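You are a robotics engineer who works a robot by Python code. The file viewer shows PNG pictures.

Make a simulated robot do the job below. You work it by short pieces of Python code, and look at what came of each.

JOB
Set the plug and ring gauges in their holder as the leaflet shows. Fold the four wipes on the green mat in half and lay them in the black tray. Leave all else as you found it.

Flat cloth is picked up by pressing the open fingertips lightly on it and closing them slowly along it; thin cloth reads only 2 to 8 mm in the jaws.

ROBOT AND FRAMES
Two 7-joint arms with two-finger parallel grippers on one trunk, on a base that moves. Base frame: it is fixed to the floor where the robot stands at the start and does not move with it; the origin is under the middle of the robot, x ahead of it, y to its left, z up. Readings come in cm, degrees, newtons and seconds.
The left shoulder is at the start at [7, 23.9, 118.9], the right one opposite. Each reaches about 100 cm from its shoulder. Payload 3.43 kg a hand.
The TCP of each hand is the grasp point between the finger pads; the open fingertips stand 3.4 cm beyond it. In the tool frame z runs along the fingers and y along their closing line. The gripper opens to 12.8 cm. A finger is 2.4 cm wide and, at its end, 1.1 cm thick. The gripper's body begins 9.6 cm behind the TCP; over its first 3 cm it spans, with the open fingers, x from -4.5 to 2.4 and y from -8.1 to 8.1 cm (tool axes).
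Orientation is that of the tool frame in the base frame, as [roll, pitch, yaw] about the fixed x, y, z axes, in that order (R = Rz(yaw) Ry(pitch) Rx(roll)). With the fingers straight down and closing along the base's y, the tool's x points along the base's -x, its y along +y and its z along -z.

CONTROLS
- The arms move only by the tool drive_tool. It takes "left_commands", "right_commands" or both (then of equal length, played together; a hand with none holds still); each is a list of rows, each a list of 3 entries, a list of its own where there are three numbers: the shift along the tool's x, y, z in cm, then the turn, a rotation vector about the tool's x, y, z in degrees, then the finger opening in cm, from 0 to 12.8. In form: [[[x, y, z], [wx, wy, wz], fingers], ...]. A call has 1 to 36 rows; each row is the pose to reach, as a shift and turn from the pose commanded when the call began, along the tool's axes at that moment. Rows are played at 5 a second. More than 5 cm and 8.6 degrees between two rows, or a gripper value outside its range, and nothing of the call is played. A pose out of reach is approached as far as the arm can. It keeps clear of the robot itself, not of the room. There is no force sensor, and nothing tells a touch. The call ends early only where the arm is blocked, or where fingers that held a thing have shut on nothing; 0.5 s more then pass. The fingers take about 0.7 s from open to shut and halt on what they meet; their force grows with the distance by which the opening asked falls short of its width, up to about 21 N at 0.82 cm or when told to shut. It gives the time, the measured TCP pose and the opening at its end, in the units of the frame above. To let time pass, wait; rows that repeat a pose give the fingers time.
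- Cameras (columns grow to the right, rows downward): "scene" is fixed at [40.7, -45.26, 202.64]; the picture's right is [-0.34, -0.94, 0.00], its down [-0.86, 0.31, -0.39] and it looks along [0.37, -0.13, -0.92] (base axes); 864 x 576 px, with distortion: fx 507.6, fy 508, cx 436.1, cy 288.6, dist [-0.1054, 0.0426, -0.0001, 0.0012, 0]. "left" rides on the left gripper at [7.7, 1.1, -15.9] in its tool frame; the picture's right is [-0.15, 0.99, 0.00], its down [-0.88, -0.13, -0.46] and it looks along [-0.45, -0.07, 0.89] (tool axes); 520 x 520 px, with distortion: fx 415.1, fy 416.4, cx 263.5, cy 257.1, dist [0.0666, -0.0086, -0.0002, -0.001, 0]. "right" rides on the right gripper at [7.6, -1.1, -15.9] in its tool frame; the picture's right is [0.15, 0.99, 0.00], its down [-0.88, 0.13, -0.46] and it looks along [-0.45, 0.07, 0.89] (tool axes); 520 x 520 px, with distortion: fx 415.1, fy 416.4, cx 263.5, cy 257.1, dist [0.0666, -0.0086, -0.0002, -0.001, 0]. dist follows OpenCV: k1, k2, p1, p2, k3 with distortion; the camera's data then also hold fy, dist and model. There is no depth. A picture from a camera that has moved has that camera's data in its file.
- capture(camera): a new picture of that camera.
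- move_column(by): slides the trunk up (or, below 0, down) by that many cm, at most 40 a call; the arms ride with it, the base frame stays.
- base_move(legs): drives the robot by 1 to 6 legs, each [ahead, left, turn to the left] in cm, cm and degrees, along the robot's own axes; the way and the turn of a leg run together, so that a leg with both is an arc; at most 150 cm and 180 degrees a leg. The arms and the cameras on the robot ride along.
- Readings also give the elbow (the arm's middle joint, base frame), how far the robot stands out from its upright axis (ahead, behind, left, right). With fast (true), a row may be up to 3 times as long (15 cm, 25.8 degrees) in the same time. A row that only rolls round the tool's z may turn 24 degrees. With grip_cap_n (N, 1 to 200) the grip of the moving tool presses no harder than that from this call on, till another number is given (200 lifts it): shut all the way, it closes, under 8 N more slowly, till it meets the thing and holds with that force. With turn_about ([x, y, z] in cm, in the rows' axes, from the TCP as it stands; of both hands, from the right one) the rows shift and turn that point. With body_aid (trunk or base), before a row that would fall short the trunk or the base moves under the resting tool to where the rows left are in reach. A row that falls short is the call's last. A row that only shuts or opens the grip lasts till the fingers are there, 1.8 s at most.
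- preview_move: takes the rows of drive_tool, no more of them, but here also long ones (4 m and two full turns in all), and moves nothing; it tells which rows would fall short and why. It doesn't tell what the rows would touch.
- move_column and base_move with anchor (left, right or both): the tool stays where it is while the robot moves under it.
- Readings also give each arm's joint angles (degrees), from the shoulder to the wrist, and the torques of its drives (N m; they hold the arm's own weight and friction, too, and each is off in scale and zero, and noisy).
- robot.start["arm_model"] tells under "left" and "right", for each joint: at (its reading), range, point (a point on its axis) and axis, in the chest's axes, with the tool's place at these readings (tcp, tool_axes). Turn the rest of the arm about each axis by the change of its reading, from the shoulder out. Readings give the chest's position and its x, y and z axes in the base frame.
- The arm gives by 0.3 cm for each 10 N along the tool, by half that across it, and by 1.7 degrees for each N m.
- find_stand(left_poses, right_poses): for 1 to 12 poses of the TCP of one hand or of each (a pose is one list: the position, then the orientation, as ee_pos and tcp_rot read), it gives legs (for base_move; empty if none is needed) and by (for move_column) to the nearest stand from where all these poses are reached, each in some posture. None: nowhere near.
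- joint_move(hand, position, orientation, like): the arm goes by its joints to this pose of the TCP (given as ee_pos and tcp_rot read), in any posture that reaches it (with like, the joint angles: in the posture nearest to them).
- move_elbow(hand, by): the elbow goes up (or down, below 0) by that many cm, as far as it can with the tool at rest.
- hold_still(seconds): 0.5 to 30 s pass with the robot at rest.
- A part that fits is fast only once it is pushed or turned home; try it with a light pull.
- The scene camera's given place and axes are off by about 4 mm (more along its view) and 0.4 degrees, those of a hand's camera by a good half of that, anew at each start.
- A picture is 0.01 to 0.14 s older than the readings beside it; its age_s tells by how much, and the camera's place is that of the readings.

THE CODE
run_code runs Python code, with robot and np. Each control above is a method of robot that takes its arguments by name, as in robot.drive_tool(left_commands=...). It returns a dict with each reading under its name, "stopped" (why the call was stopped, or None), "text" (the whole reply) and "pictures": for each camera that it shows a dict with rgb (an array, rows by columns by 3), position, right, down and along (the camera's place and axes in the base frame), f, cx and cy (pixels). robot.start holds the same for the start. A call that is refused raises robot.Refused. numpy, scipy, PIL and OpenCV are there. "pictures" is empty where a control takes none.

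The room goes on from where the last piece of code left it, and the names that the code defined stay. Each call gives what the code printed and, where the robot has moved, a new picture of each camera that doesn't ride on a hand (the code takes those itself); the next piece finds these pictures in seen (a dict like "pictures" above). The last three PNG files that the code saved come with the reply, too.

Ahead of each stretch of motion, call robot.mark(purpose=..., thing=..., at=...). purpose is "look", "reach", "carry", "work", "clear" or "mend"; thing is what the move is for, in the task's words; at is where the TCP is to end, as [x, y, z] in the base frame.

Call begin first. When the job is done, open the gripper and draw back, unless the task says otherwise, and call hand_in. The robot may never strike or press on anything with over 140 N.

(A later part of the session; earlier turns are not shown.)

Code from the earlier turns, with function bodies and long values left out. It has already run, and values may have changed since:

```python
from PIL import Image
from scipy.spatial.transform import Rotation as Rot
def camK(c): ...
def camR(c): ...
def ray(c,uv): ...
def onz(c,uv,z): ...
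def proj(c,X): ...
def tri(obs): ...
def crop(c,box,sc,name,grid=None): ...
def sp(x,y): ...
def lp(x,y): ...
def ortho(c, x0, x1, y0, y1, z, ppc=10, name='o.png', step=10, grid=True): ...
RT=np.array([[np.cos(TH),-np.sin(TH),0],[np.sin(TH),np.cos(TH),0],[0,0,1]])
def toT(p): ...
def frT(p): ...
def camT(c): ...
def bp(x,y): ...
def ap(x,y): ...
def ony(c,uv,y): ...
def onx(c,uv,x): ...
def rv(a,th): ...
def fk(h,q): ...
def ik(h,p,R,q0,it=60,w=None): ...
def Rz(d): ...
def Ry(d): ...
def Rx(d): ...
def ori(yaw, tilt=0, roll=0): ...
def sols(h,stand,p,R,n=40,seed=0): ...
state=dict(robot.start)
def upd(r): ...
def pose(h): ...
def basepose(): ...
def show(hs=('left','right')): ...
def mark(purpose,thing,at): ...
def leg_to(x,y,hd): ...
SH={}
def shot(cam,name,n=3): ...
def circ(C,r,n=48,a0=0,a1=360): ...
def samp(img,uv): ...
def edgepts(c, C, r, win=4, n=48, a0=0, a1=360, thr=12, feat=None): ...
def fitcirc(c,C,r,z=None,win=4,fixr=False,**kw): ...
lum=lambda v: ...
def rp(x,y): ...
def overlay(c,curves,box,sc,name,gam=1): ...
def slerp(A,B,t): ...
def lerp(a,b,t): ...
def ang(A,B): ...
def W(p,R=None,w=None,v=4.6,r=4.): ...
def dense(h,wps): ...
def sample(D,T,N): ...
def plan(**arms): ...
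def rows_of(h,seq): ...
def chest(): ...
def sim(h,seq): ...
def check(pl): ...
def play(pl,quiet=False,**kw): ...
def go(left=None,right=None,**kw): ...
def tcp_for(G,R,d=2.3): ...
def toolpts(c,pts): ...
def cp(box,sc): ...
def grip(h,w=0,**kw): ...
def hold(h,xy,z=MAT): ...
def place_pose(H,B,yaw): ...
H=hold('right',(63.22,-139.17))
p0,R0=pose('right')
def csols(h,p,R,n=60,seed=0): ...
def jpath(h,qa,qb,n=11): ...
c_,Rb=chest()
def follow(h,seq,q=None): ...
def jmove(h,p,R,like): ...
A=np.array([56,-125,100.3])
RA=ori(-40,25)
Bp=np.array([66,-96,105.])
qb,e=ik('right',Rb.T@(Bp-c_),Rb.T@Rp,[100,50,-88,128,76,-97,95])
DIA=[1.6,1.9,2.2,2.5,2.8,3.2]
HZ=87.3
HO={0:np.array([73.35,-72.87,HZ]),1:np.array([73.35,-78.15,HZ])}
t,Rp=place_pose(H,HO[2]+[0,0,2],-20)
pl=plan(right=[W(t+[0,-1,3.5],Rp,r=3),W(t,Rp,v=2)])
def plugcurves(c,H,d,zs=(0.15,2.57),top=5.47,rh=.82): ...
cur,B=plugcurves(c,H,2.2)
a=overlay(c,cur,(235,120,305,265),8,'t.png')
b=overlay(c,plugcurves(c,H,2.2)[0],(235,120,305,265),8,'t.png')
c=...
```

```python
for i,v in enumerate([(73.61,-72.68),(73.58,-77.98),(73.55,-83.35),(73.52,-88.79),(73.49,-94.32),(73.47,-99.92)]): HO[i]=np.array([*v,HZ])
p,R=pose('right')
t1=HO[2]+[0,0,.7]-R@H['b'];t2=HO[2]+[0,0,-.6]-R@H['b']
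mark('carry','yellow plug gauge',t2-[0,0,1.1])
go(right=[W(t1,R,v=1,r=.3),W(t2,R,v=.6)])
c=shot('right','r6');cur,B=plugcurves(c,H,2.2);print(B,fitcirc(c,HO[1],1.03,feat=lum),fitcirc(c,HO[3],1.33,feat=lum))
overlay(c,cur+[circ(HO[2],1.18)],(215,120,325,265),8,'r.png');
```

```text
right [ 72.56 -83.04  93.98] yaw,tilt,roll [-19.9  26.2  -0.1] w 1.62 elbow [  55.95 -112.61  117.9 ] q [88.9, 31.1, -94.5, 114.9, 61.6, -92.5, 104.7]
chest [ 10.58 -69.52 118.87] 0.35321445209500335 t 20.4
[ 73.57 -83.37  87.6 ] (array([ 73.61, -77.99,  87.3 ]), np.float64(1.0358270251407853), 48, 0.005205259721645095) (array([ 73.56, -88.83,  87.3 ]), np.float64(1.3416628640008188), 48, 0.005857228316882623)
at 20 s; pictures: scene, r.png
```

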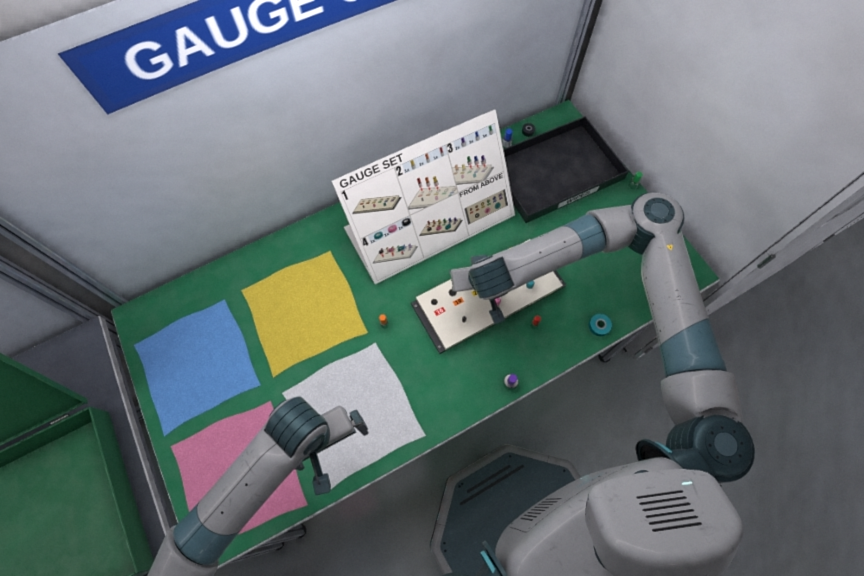

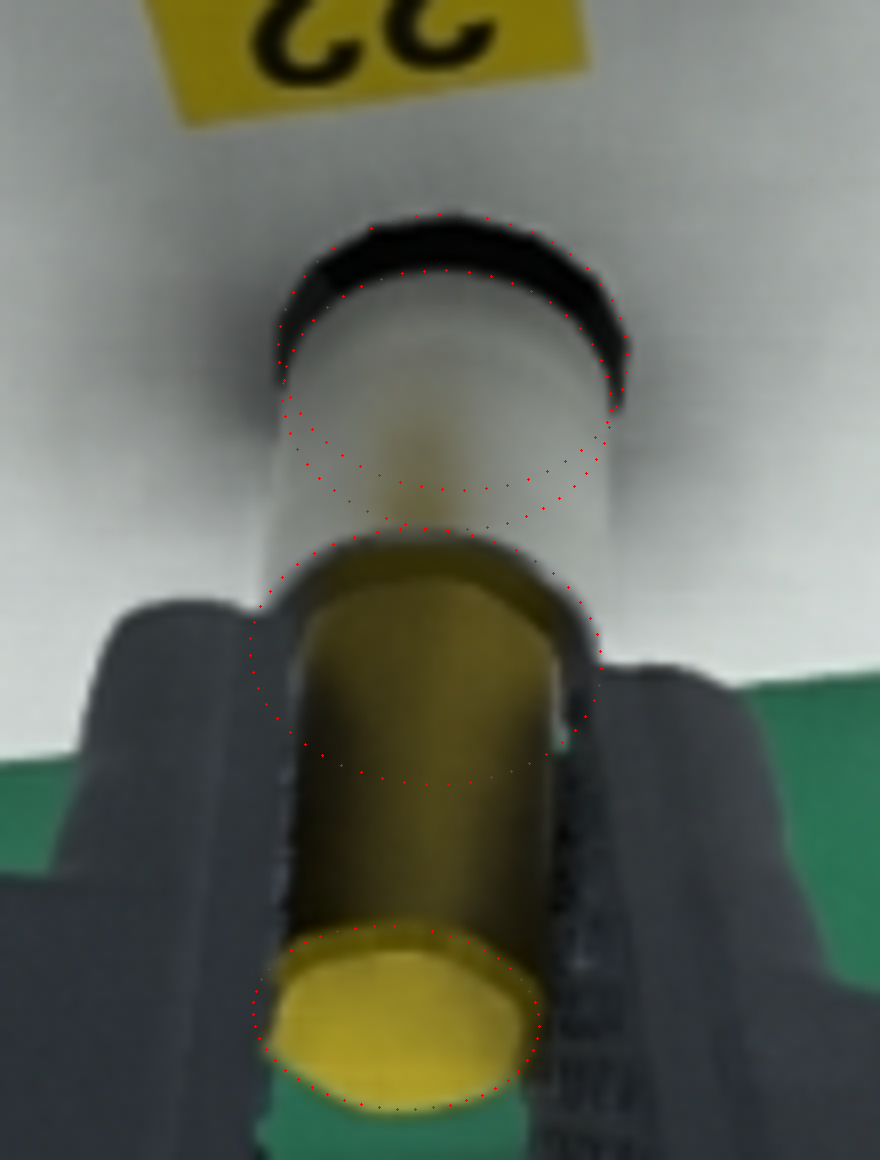

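```python
c=SH['r6']
print('hole',fitcirc(c,HO[2],1.18,feat=lum,a0=80,a1=240,win=2.5,fixr=True))
for z in(87.3,87.4,87.5,87.6,87.75):
    C0=onz(c,proj(c,B+[0,0,.15])[0],z)
    print(z,fitcirc(c,C0,1.1,feat=lambda v:-v.mean(1),a0=85,a1=235,win=2.5,fixr=True,thr=8), fitcirc(c,C0,1.1,feat=lambda v:-v.mean(1),a0=85,a1=235,win=2.5,thr=8))
print(state['right_joint torques'])
# mat height from the right camera: the bench's right edge and white wipe corner
print(tri([(SH['r0'],(373.5,336.5)),(SH['l2'],(43/1.5-.5,168/1.5-.5))]))
print(tri([(SH['l0'],lp(349,897)),(SH['l2'],(545/1.5-.5,494/1.5-.5))]),tri([(SH['l0'],lp(128,234)),(SH['l2'],(626/1.5-.5,56/1.5-.5))]),tri([(SH['l1'],(934/2-.5,379/2-.5)),(SH['l2'],(192/1.5-.5,542/1.5-.5))]))
```

```text
hole (array([ 73.58, -83.36,  87.3 ]), 1.18, 48, 0.005690705717093292)
87.3 (array([ 73.91, -83.46,  87.3 ]), 1.1, 48, 0.0032884238771812013) (array([ 73.91, -83.46,  87.3 ]), np.float64(1.102384581370104), 48, 0.0035091040312450472)
87.4 (array([ 73.83, -83.44,  87.4 ]), 1.1, 48, 0.003307205838423477) (array([ 73.83, -83.43,  87.4 ]), np.float64(1.0961043396986363), 48, 0.0034893688178380122)
87.5 (array([ 73.75, -83.41,  87.5 ]), 1.1, 48, 0.00375187850525327) (array([ 73.74, -83.41,  87.5 ]), np.float64(1.089824127625391), 48, 0.003469639091791099)
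87.6 (array([ 73.68, -83.39,  87.6 ]), 1.1, 48, 0.0046587448049074665) (array([ 73.66, -83.39,  87.6 ]), np.float64(1.083543920056335), 48, 0.0034499098838740583)
87.75 (array([ 73.56, -83.36,  87.75]), 1.1, 48, 0.007291028655934451) (array([ 73.53, -83.35,  87.75]), np.float64(1.074123761412619), 48, 0.0034203911556718314)
[17.5, -0.86, 4.31, 0.04, 1.01, 0.68, 0.13]
(array([ 46.52, -55.67,  85.45]), [0.1, 0.1])
(array([ 71.44, -30.65,  85.09]), [0.01, 0.01]) (array([ 45.74, -25.83,  85.26]), [0.03, 0.03]) (array([ 71.72, -55.57,  85.19]), [0.01, 0.01])
at 20 s; pictures: none, as the robot has not moved
```

```python
CMD={}
def rows_of(h,seq):
    p,R=CMD.pop(h) if h in CMD and CMD.get('use') else pose(h)
    return [[[round(float(v),3) for v in R.T@(a-p)],[round(float(v),3) for v in np.degrees(Rot.from_matrix(R.T@b).as_rotvec())],round(float(np.clip(w,0,12.8)),2)] for a,b,w in seq]
pm,Rm=pose('right')
H['b']=Rm.T@(np.array([73.88,-83.45,87.3])-pm);print(H['b'])
hole=np.array([73.58,-83.36,87.3])
CMD['right']=(t2,R);CMD['use']=True
ta=np.array([73.8,-83.43,87.6])-R@H['b'];tb=hole+[0,0,.25]-R@H['b'];tc=hole+[0,0,-.5]-R@H['b']
mark('mend','yellow plug gauge',tc)
seq=[(ta,R,0),(tb,R,0),(tb-[0,0,.3],R,0),(tc,R,0)]
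play({'right':seq});CMD.clear()
c=shot('right','r7');cur,B=plugcurves(c,H,2.2,zs=(0,2.5),top=5.5);print(B)
overlay(c,cur+[circ(hole,1.18)],(215,120,325,265),8,'r.png');
```

```text
[1.71 0.08 6.6 ]
right [ 72.34 -82.99  93.55] yaw,tilt,roll [-19.8  25.4  -0.2] w 1.62 elbow [  55.94 -112.71  117.6 ] q [88.5, 31.2, -94.2, 115.2, 62.0, -92.6, 104.7]
chest [ 10.82 -69.54 118.83] 0.3588693095939266 t 21.6
[ 73.57 -83.37  86.85]
at 22 s; pictures: scene, r.png
```

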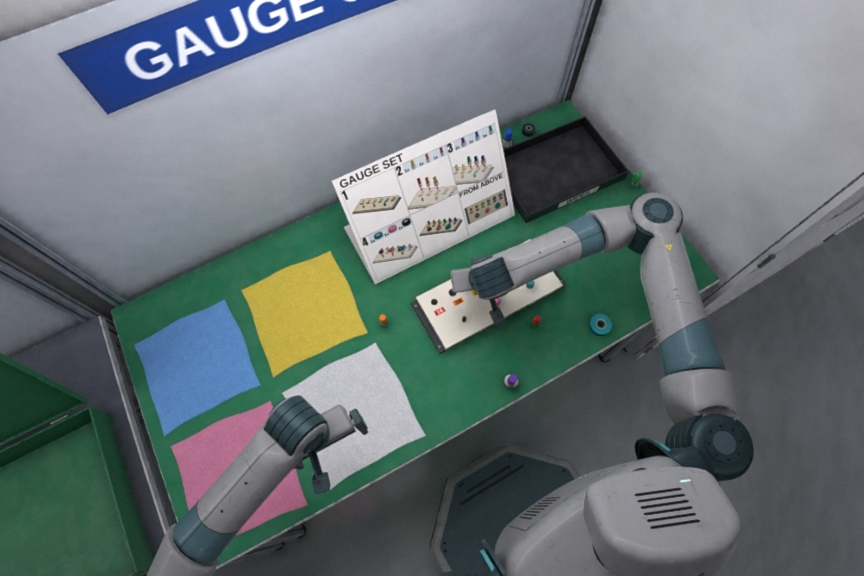

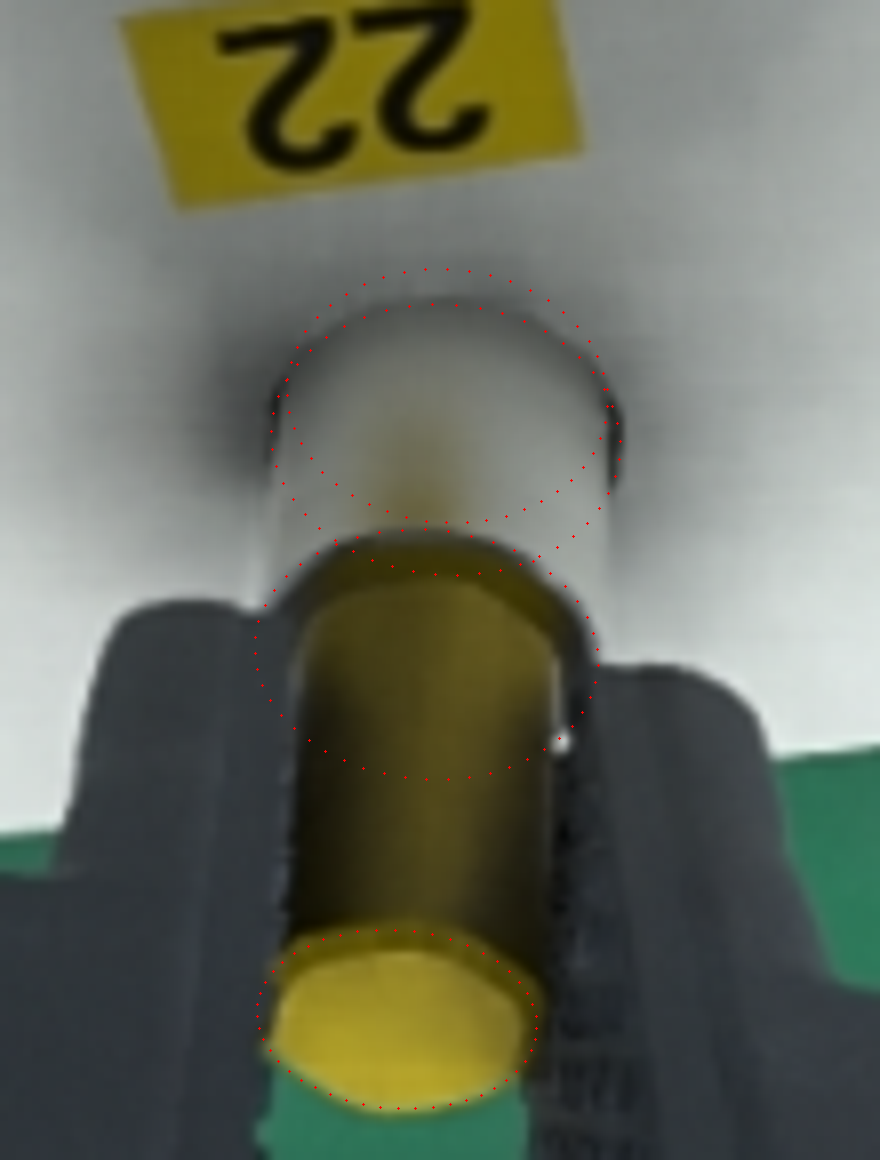

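```python
p,R=pose('right')
td=p+[0.03,0,-1.8]
mark('carry','yellow plug gauge',td)
go(right=[W(td,R,v=.7)])
c=shot('right','r8');cur,B=plugcurves(c,H,2.2,zs=(0,2.5),top=5.5);print(B,td,state['right_joint torques'])
overlay(c,cur+[circ(hole,1.18)],(215,120,325,265),8,'r.png');
```

```text
right [ 72.32 -83.01  92.41] yaw,tilt,roll [-19.9  25.9  -0.1] w 1.62 elbow [  55.95 -112.61  116.7 ] q [87.2, 31.1, -94.7, 114.9, 60.0, -92.1, 105.0]
chest [ 10.62 -69.54 118.87] 0.3475594127376026 t 22.6
[ 73.61 -83.4   85.72] [ 72.37 -82.99  91.75] [18.25, -1.55, 4.66, 0.35, 0.98, 0.67, 0.08]
at 23 s; pictures: scene, r.png
```

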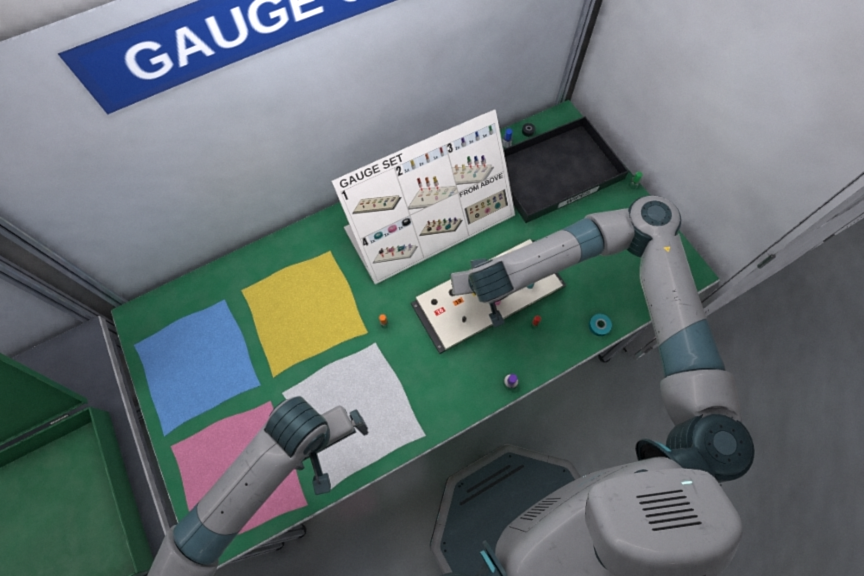

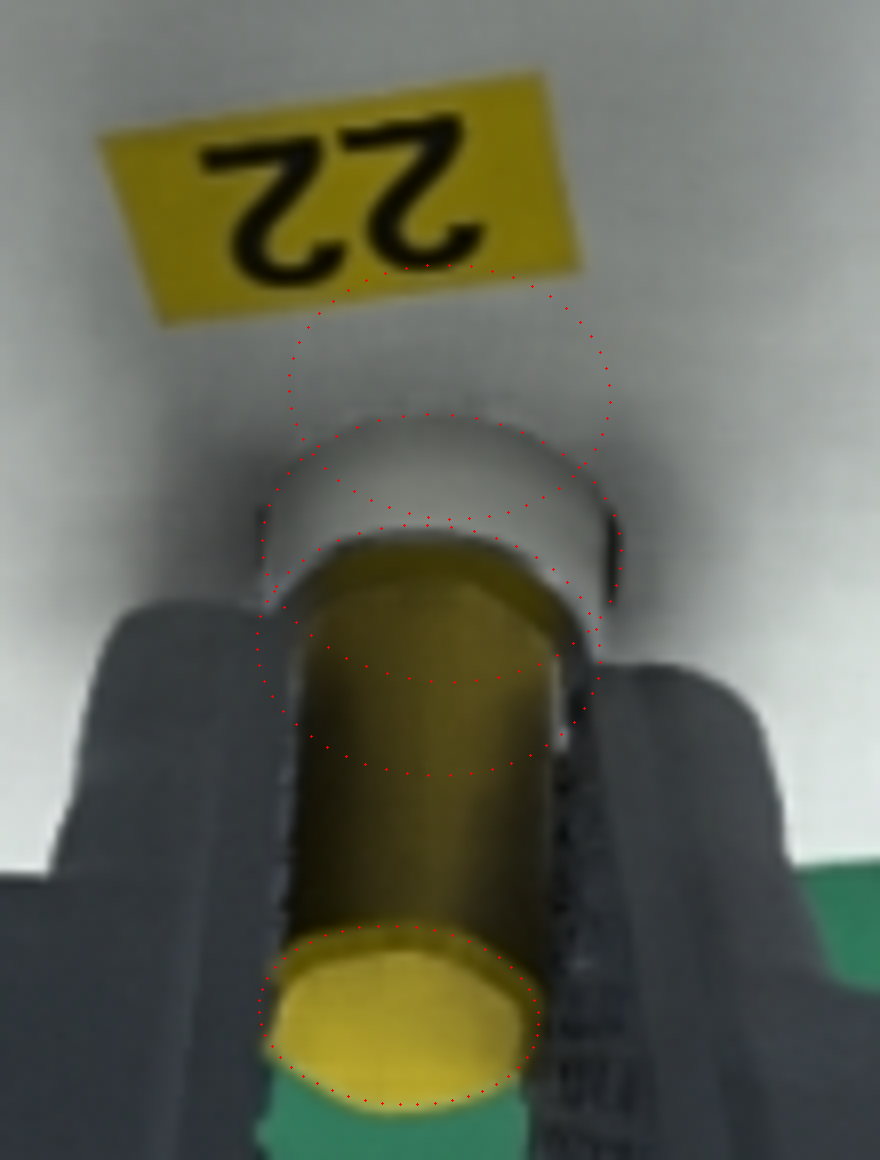

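```python
c=SH['r5']
cur=[circ(HO[i]*[1,1,0]+[0,0,z],DIA[i]/2+.085,90) for i in(3,4) for z in(85.7,)]
a=overlay(c,cur,(60,125,215,200),9,'r.png',.5)
c=SH['r4']
cur=[circ(HO[i]*[1,1,0]+[0.04,0.08,z],DIA[i]/2+.085,60) for i in(3,4,5) for z in(85.7,)]
a=overlay(c,cur,(225,100,420,170),7,'l.png',.5)
```

```text
at 23 s; pictures: r.png, l.png
```

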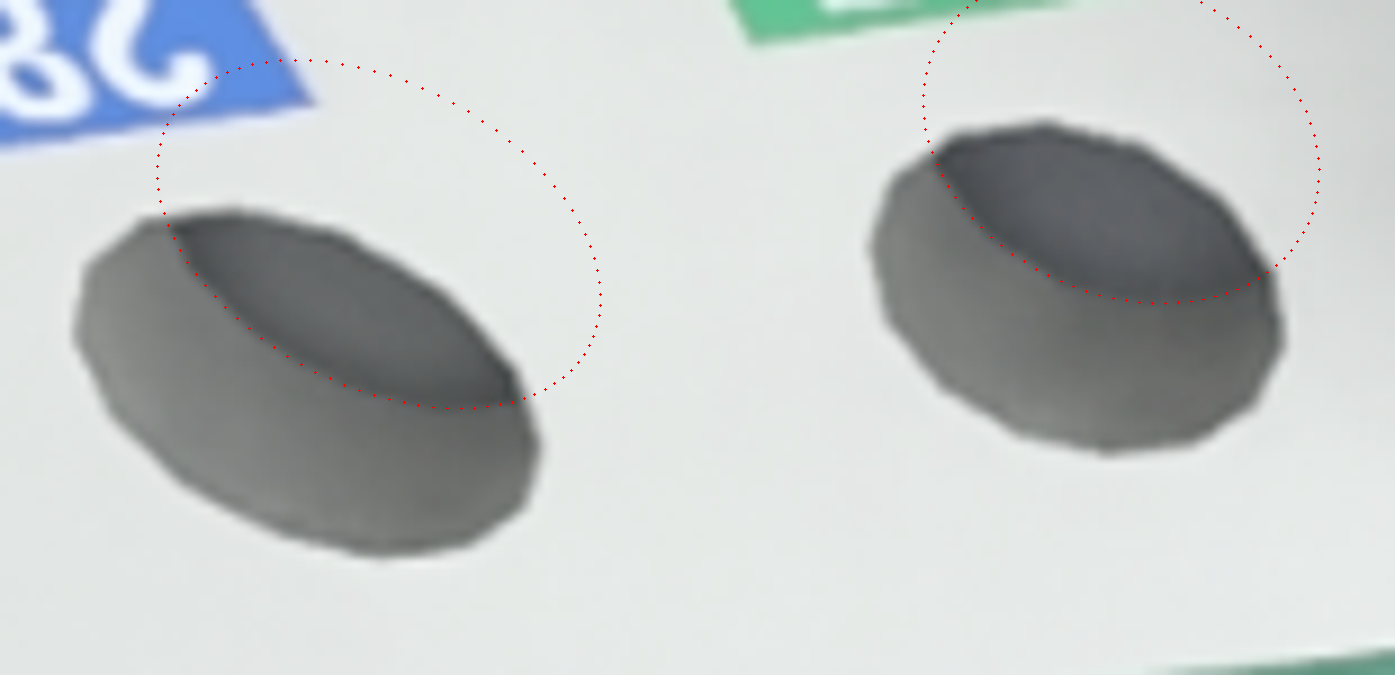

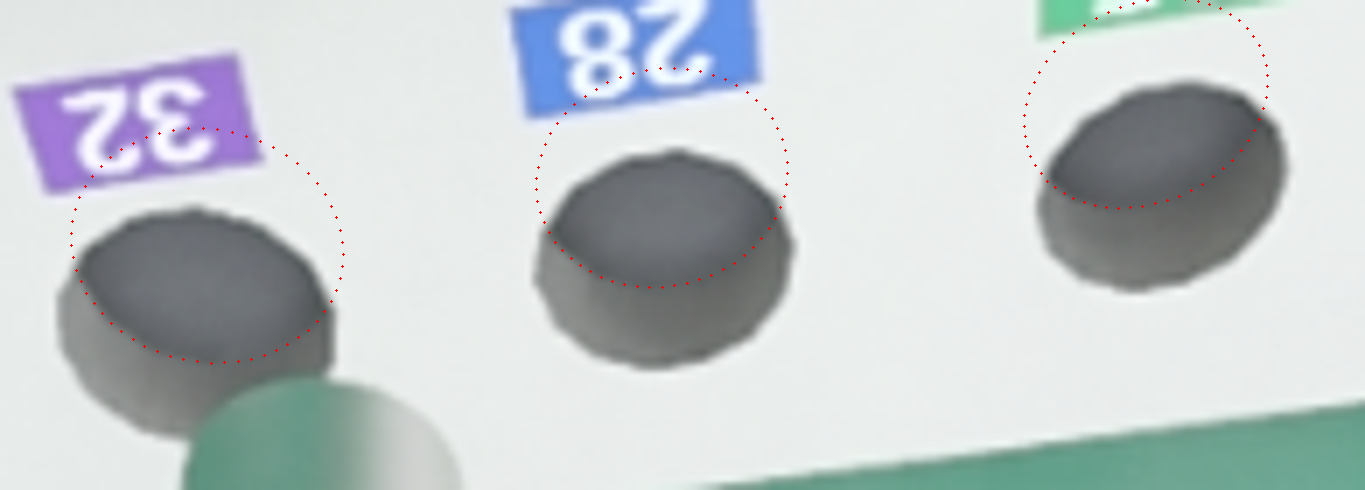

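```python
pm,Rm=pose('right')
CMD['right']=(td,R);CMD['use']=True
tu=np.array([td[0],td[1],pm[2]+.35])
mark('work','yellow plug gauge',tu)
play({'right':[(td+[0,0,.55],R,0),(tu,R,0)]});CMD.clear()
c=shot('right','r9');cur,B=plugcurves(c,H,2.2,zs=(0,2.5),top=5.5);print(B,tu,state['right_joint torques'])
overlay(c,cur+[circ(hole,1.18)],(215,120,325,265),6,'r.png');
```

```text
right [ 72.33 -82.96  92.71] yaw,tilt,roll [-19.8  25.4  -0.1] w 1.62 elbow [  55.94 -112.71  116.9 ] q [87.5, 31.1, -94.3, 115.0, 60.9, -92.4, 104.7]
chest [ 10.78 -69.55 118.83] 0.36544645520855673 t 23.5
[ 73.56 -83.33  86.01] [ 72.37 -82.99  92.76] [26.9, 0.73, 9.18, 0.05, -0.39, -0.18, 0.06]
at 23 s; pictures: scene, r.png
```

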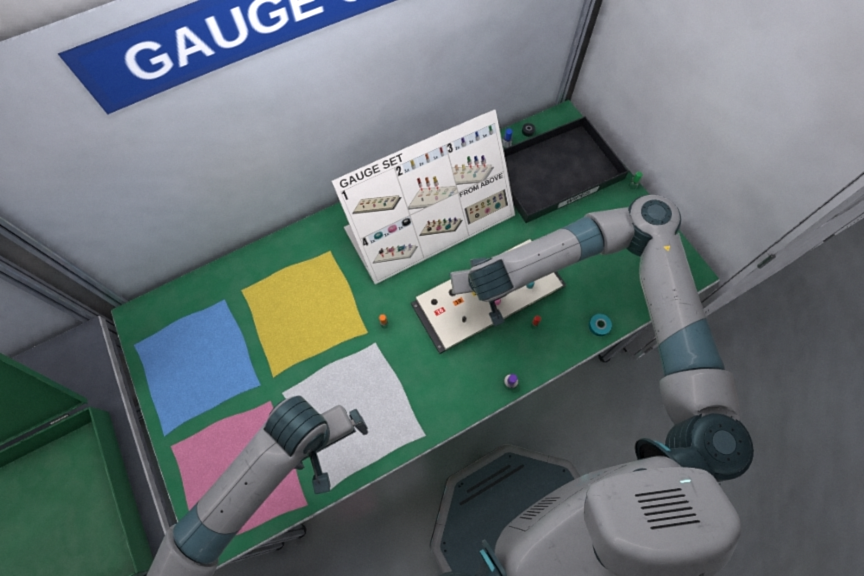

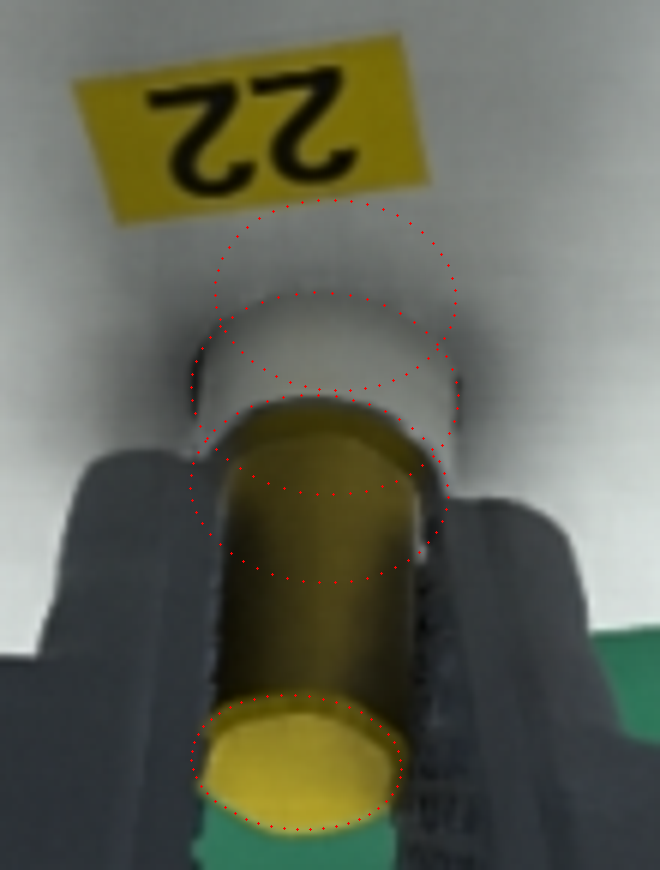

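```python
MAT=85.0;FLOOR=85.72
p,R=pose('right')
mark('carry','yellow plug gauge',p-[0,0,.35])
play({'right':[(p-[0,0,.35],R,0)]},quiet=True)
mark('clear','yellow plug gauge',p+[0,0,6])
grip('right',3.4)
def gpose(xy,yaw,tilt,low=87.9):
    R=ori(yaw,tilt);s=np.radians(abs(tilt));ztip=low+1.2*np.sin(s)
    d=(89.4-ztip)/np.cos(s)
    return tcp_for((xy[0],xy[1],89.4),R,3.4-d),R
g,Rg=gpose((75.6,-59.6),0,10)
pre=g+[-1,0,5.5]
pl=plan(right=[W(p+[-1,0,6.5],R,r=3),W(pre,Rg,4.2)])
if check(pl):
    mark('reach','orange plug gauge',pre);play(pl)
    c=shot('right','o1');crop(c,(0,0,520,400),2.6,'r.png')
```

```text
right width 3.42
right rows 9 ikerr 0.01 q [ 90.   3. -88.  82.  80. -90.  79.] elbow end [ 60. -92. 119.] min [  56. -113.  117.] max [ 61. -92. 121.] wrist [ 70. -60. 120.]
every row is in reach
right [ 74.23 -59.62  97.04] yaw,tilt,roll [ 0. 10. -0.] w 4.11 elbow [ 60.44 -92.36 119.3 ] q [90.4, 3.1, -88.0, 82.4, 80.1, -90.2, 79.5]
chest [ 10.82 -69.44 118.9 ] 0.3588693095939266 t 27.0
at 27 s; pictures: scene, r.png
```

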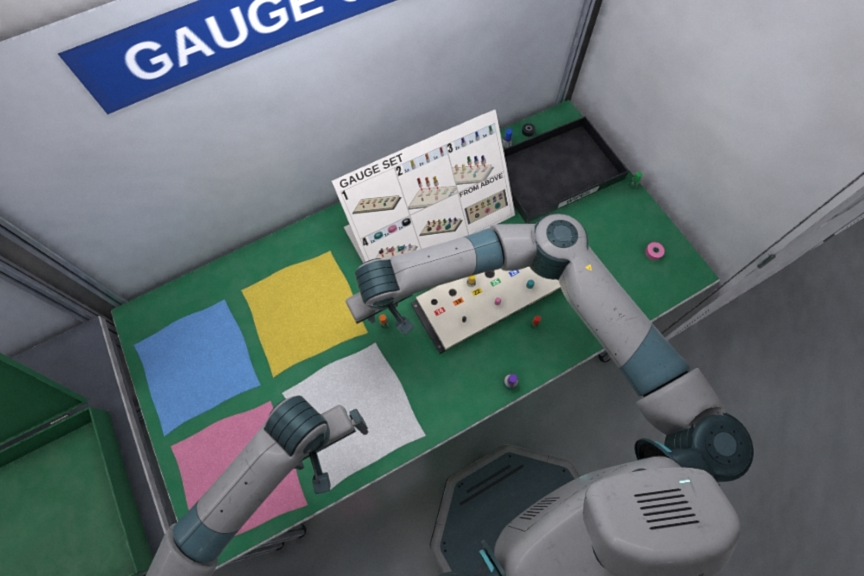

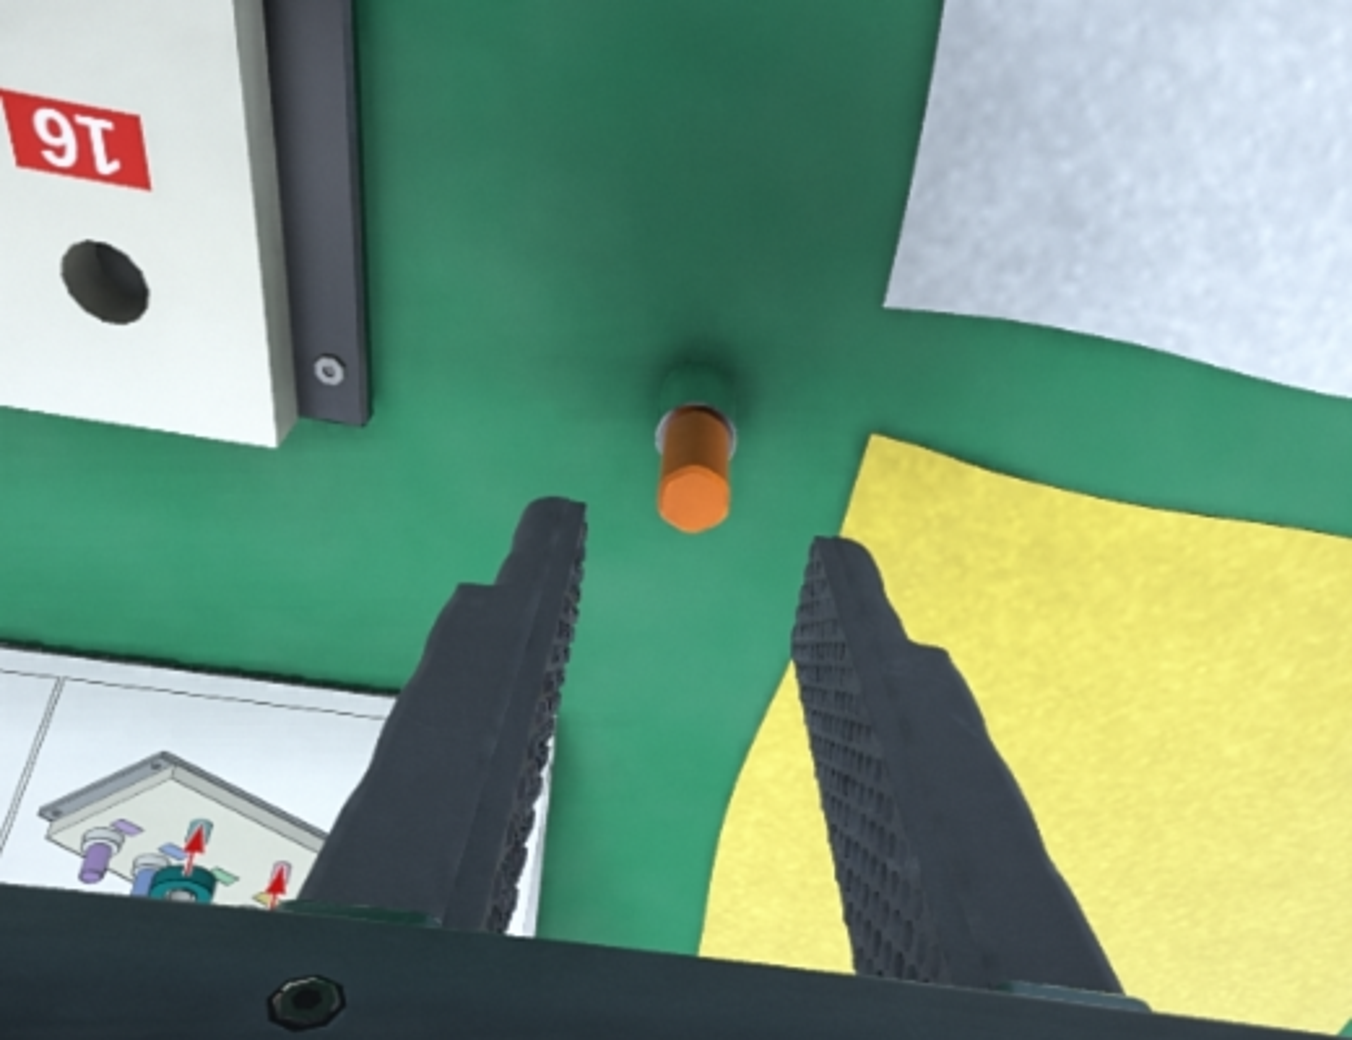

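```python
def standcurves(xy,d,rh=.85): return [circ((xy[0],xy[1],85.0),d/2),circ((xy[0],xy[1],87.5),d/2),circ((xy[0],xy[1],90.45),rh)]
def look_plug(c,uv,d,name='r.png'):
    T=onz(c,uv,90.5);u=proj(c,T-[0,0,2.7])[0].astype(int)
    overlay(c,standcurves(T,d),(u[0]-40,u[1]-55,u[0]+40,u[1]+55),9,name,.8);print(T);return T[:2]
c=SH['o1'];xy=look_plug(c,(693.5/2.6-.5,499/2.6-.5),1.9)
print(fitcirc(c,HO[0],.88,feat=lum))
```

```text
[ 74.92 -59.55  90.5 ]
(array([ 73.52, -72.8 ,  87.3 ]), np.float64(0.8794019463789668), 48, 0.0043517535795632445)
at 27 s; pictures: r.png
```

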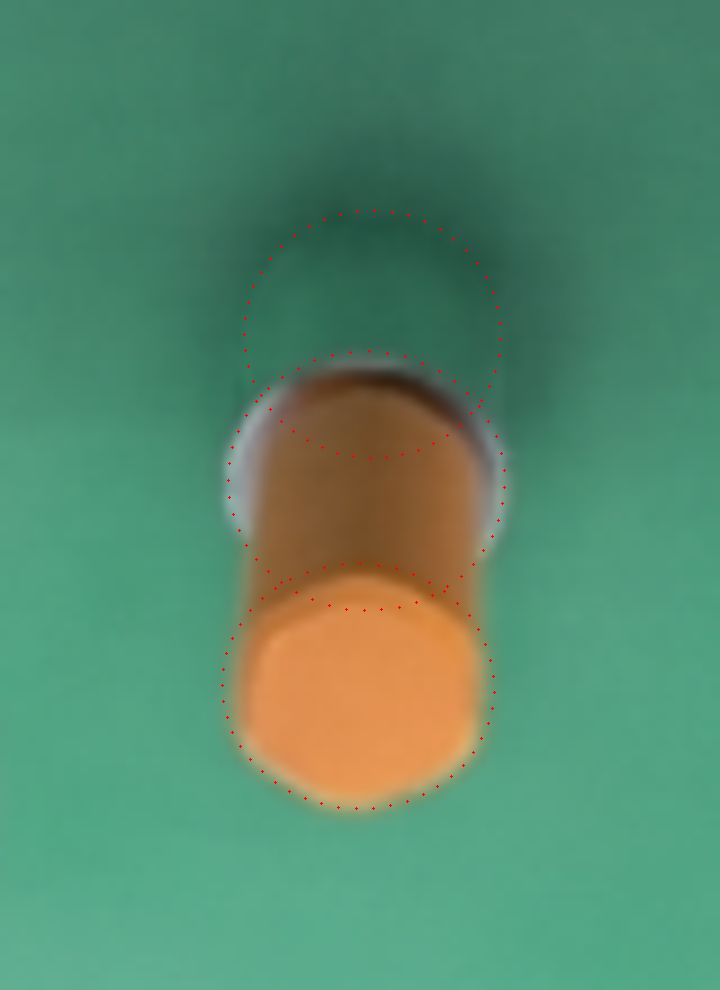

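```python
def pick_plug(xy,yaw,tilt,thing,key):
    g,Rg=gpose(xy,yaw,tilt);mark('reach',thing,g)
    go(right=[W(g+[0,0,2.8],Rg,3.7,v=3,r=1.5),W(g,Rg,3.4,v=2)],quiet=True);grip('right');show(['right'])
    c=shot('right',key,1);Hh=hold('right',xy,MAT);Hh['cam']=c;return Hh
def inhand(c,H,d,name='r.png',yaw=0):
    # the hover picture seen from the camera's place at the grasp: the plug's end lies on the mat there
    v=dict(H['cam']);v['rgb']=c['rgb'];B0=v['tcp']+v['R']@H['b']
    a=np.degrees(np.arctan2(*(v['position']-B0)[1::-1]))
    f=fitcirc(v,B0,d/2,a0=a-75,a1=a+75,win=3,fixr=True,thr=3);print('rim',f,'was',B0)
    b=v['R'].T@(f[0]-v['tcp']);return b
def showhover(c,H,d,hole,name='r.png'):
    cur,B=plugcurves(c,H,d,zs=(0,2.5),top=5.45);print('end',B,'hole',hole)
    overlay(c,cur+[circ(hole,d/2+.085)],(215,115,325,265),8,name,.8)
H=pick_plug((74.95,-59.57),0,10,'orange plug gauge','o2')
p0,R0=pose('right')
t,Rp=place_pose(H,HO[1]+[0,0,1.6],0)
pl=plan(right=[W(p0+[0,0,6],R0,r=4),W(t+[0,1,2.5],Rp,r=2),W(t,Rp,v=2)])
if check(pl):
    mark('carry','orange plug gauge',t);play(pl)
    c=shot('right','o3');H['b']=inhand(c,H,1.9)
    f=fitcirc(c,HO[1],1.035,feat=lum,a0=70,a1=290,fixr=True);print(f,fitcirc(c,HO[0],.88,feat=lum),fitcirc(c,HO[3],1.335,feat=lum))
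    showhover(c,H,1.9,f[0])
```

```text
right width 1.5
right [ 74.68 -59.57  91.43] yaw,tilt,roll [-0.1  9.9  0. ] w 1.5 elbow [ 60.28 -92.14 115.8 ] q [85.8, 2.8, -90.1, 81.0, 76.0, -86.9, 79.0]
chest [ 10.82 -69.43 118.9 ] 0.3588693095939266 t 29.5
right rows 8 ikerr 0.01 q [ 88.  27. -88. 102.  79. -89.  75.] elbow end [  57. -110.  118.] min [  57. -110.  116.] max [ 61. -92. 119.] wrist [ 69. -78. 119.]
every row is in reach
right [ 73.33 -78.04  95.4 ] yaw,tilt,roll [-0.1  9.9  0. ] w 1.5 elbow [  57.17 -109.97  118.1 ] q [88.5, 27.1, -88.1, 102.3, 79.2, -88.9, 75.5]
chest [ 10.81 -69.52 118.94] 0.3588693095939266 t 31.6
rim (array([ 75.03, -59.48,  85.  ]), 0.95, 46, 0.0043113586433387585) was [ 74.95 -59.57  85.  ]
(array([ 73.51, -77.96,  87.3 ]), 1.035, 48, 0.0060542435139506745) (array([ 73.53, -72.67,  87.3 ]), np.float64(0.8783879103517457), 48, 0.00490666294051989) (array([ 73.45, -88.76,  87.3 ]), np.float64(1.3372549757113723), 48, 0.00997702271244727)
end [ 73.68 -77.95  88.97] hole [ 73.51 -77.96  87.3 ]
at 32 s; pictures: scene, r.png
```

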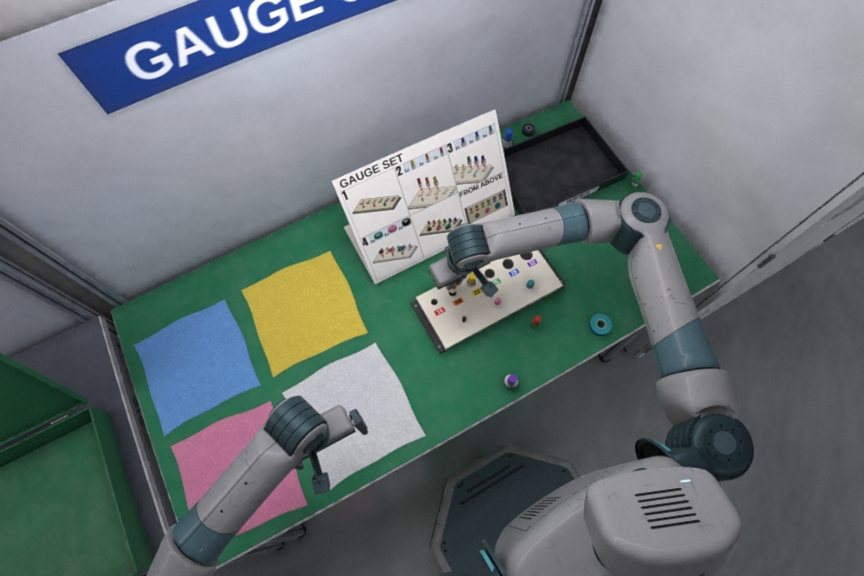

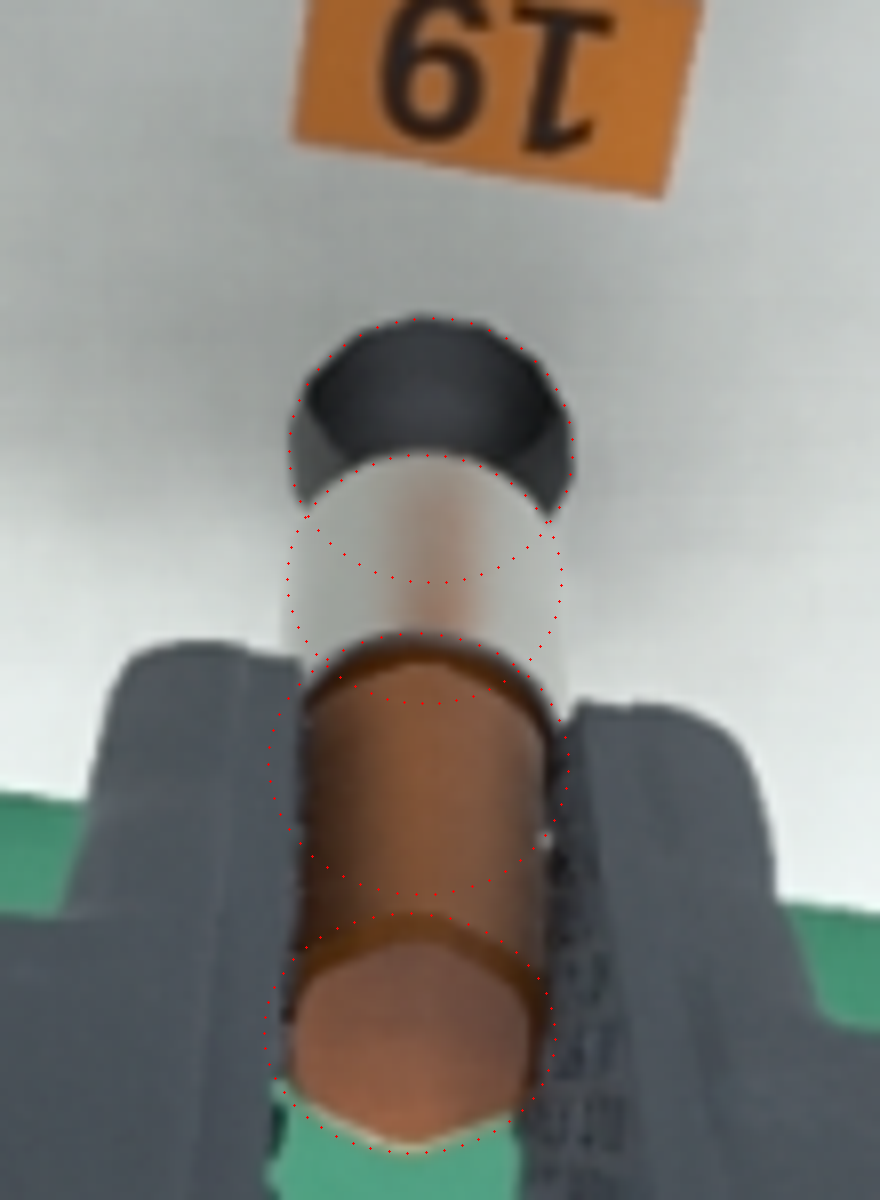

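```python
def insert(H,hole,thing,floor=FLOOR,first=.4,above=.6):
    p,R=pose('right');off=R@H['b'];hole=np.array(hole,float)
    t1=hole+[0,0,above]-off;t2=hole-[0,0,first]-off;t3=np.array([hole[0],hole[1],floor-.15])-off
    mark('carry',thing,t3)
    go(right=[W(t1,R,v=1.2,r=.3),W(t2,R,v=.6)],quiet=True)
    pm,Rm=pose('right');B=pm+Rm@H['b'];print('end',B,'lag',pm[2]-t2[2],state['right_joint torques'])
    if pm[2]-t2[2]>.17:
        print('NOT ENTERED');H['cmd']=(t2,R);return False
    go(right=[W(pm+[0,0,t3[2]-pm[2]],Rm,v=.9)],quiet=True)
    pm,Rm=pose('right');B=pm+Rm@H['b'];print('end',B,state['right_joint torques']);H['cmd']=(t3,R)
    return B[2]<floor+.12
ok=insert(H,f[0]+[.02,0,0],'orange plug gauge');print(ok)
c=shot('right','o4');showhover(c,H,1.9,f[0])
```

```text
end [ 73.51 -77.97  86.87] lag -0.030000000000001137 [27.32, 0.48, 10.2, 0.67, -0.04, 0.15, 0.05]
end [ 73.49 -77.95  85.79] [25.9, 0.4, 8.2, 0.31, 0.03, 0.23, 0.04]
True
end [ 73.49 -77.95  85.79] hole [ 73.51 -77.96  87.3 ]
at 34 s; pictures: scene, r.png
```

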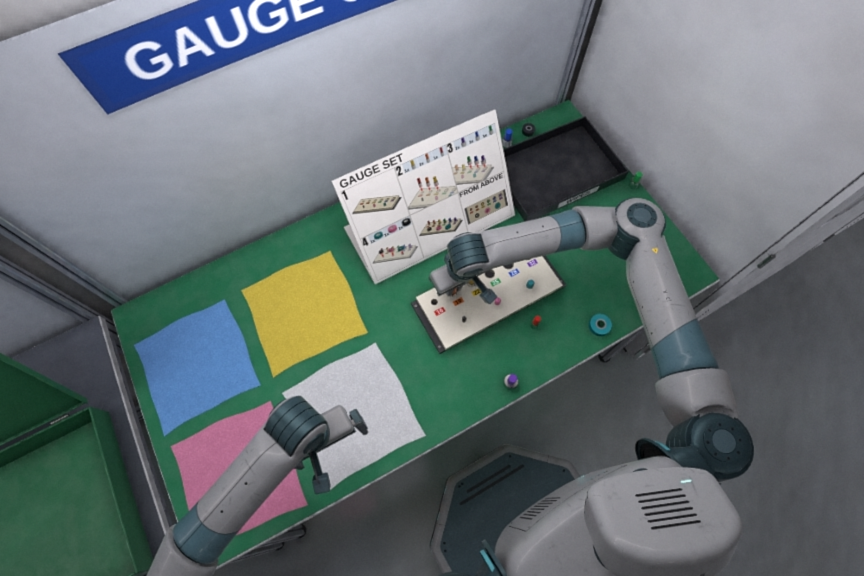

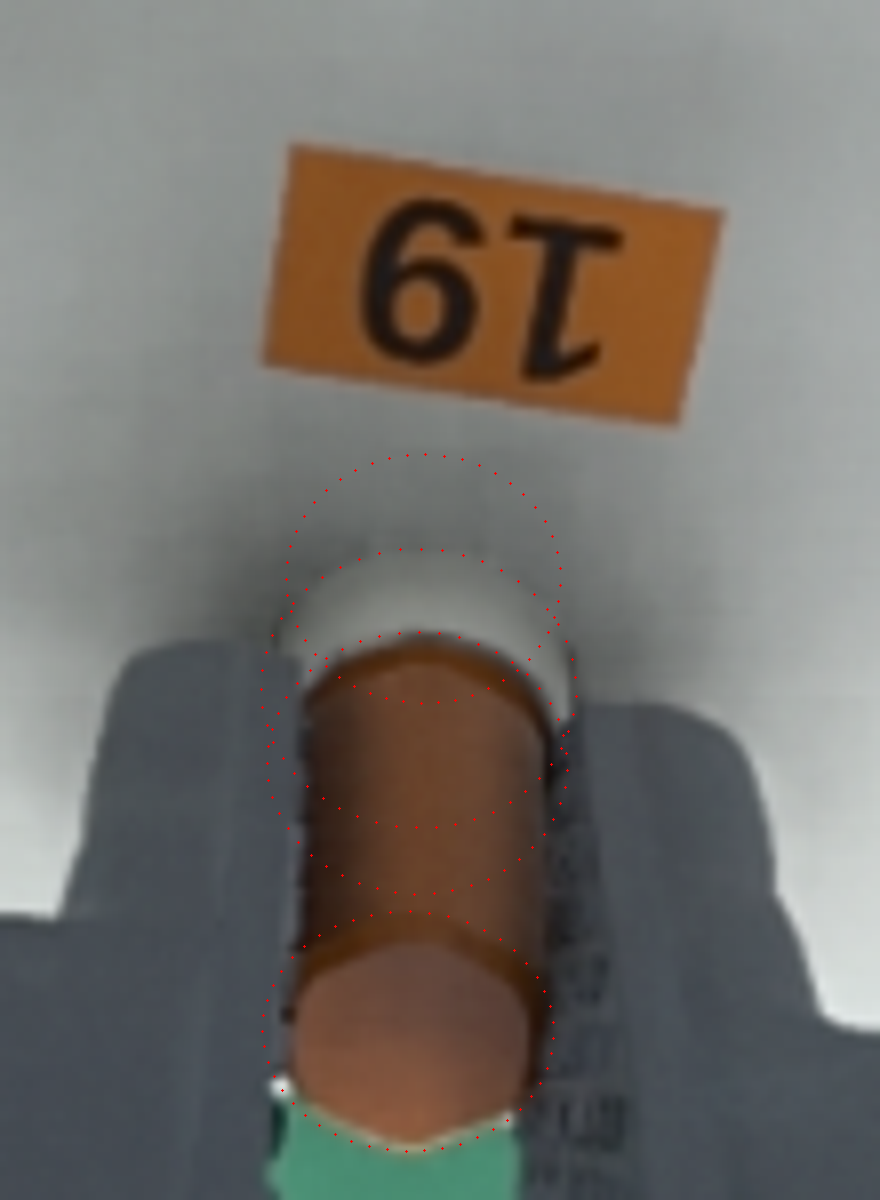

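```python
def release(thing,w=3.3):
    p,R=pose('right');mark('clear',thing,p+[0,0,6]);grip('right',w);return pose('right')
p,R=release('orange plug gauge')
g,Rg=gpose((56.8,-91.4),0,5);pre=g+[0,0,5.3]
pl=plan(right=[W(p+[-.5,0,5.5],R,r=2.5),W(pre,Rg,4.0)])
if check(pl):
    mark('reach','red plug gauge',pre);play(pl)
    c=shot('right','d1');crop(c,(0,0,520,400),2.6,'r.png')
```

```text
right width 3.3
right rows 8 ikerr 0.01 q [ 88.  51. -86. 134.  86. -92.  83.] elbow end [  47. -124.  119.] min [  47. -124.  116.] max [  57. -110.  119.] wrist [ 55. -91. 120.]
every row is in reach
right [ 56.61 -91.51  96.7 ] yaw,tilt,roll [0.  5.2 0.2] w 4.0 elbow [  47.08 -124.68  118.7 ] q [89.2, 51.2, -86.2, 134.4, 86.5, -91.8, 83.4]
chest [ 10.73 -69.61 118.85] 0.3588693095939266 t 36.2
at 36 s; pictures: scene, r.png
```

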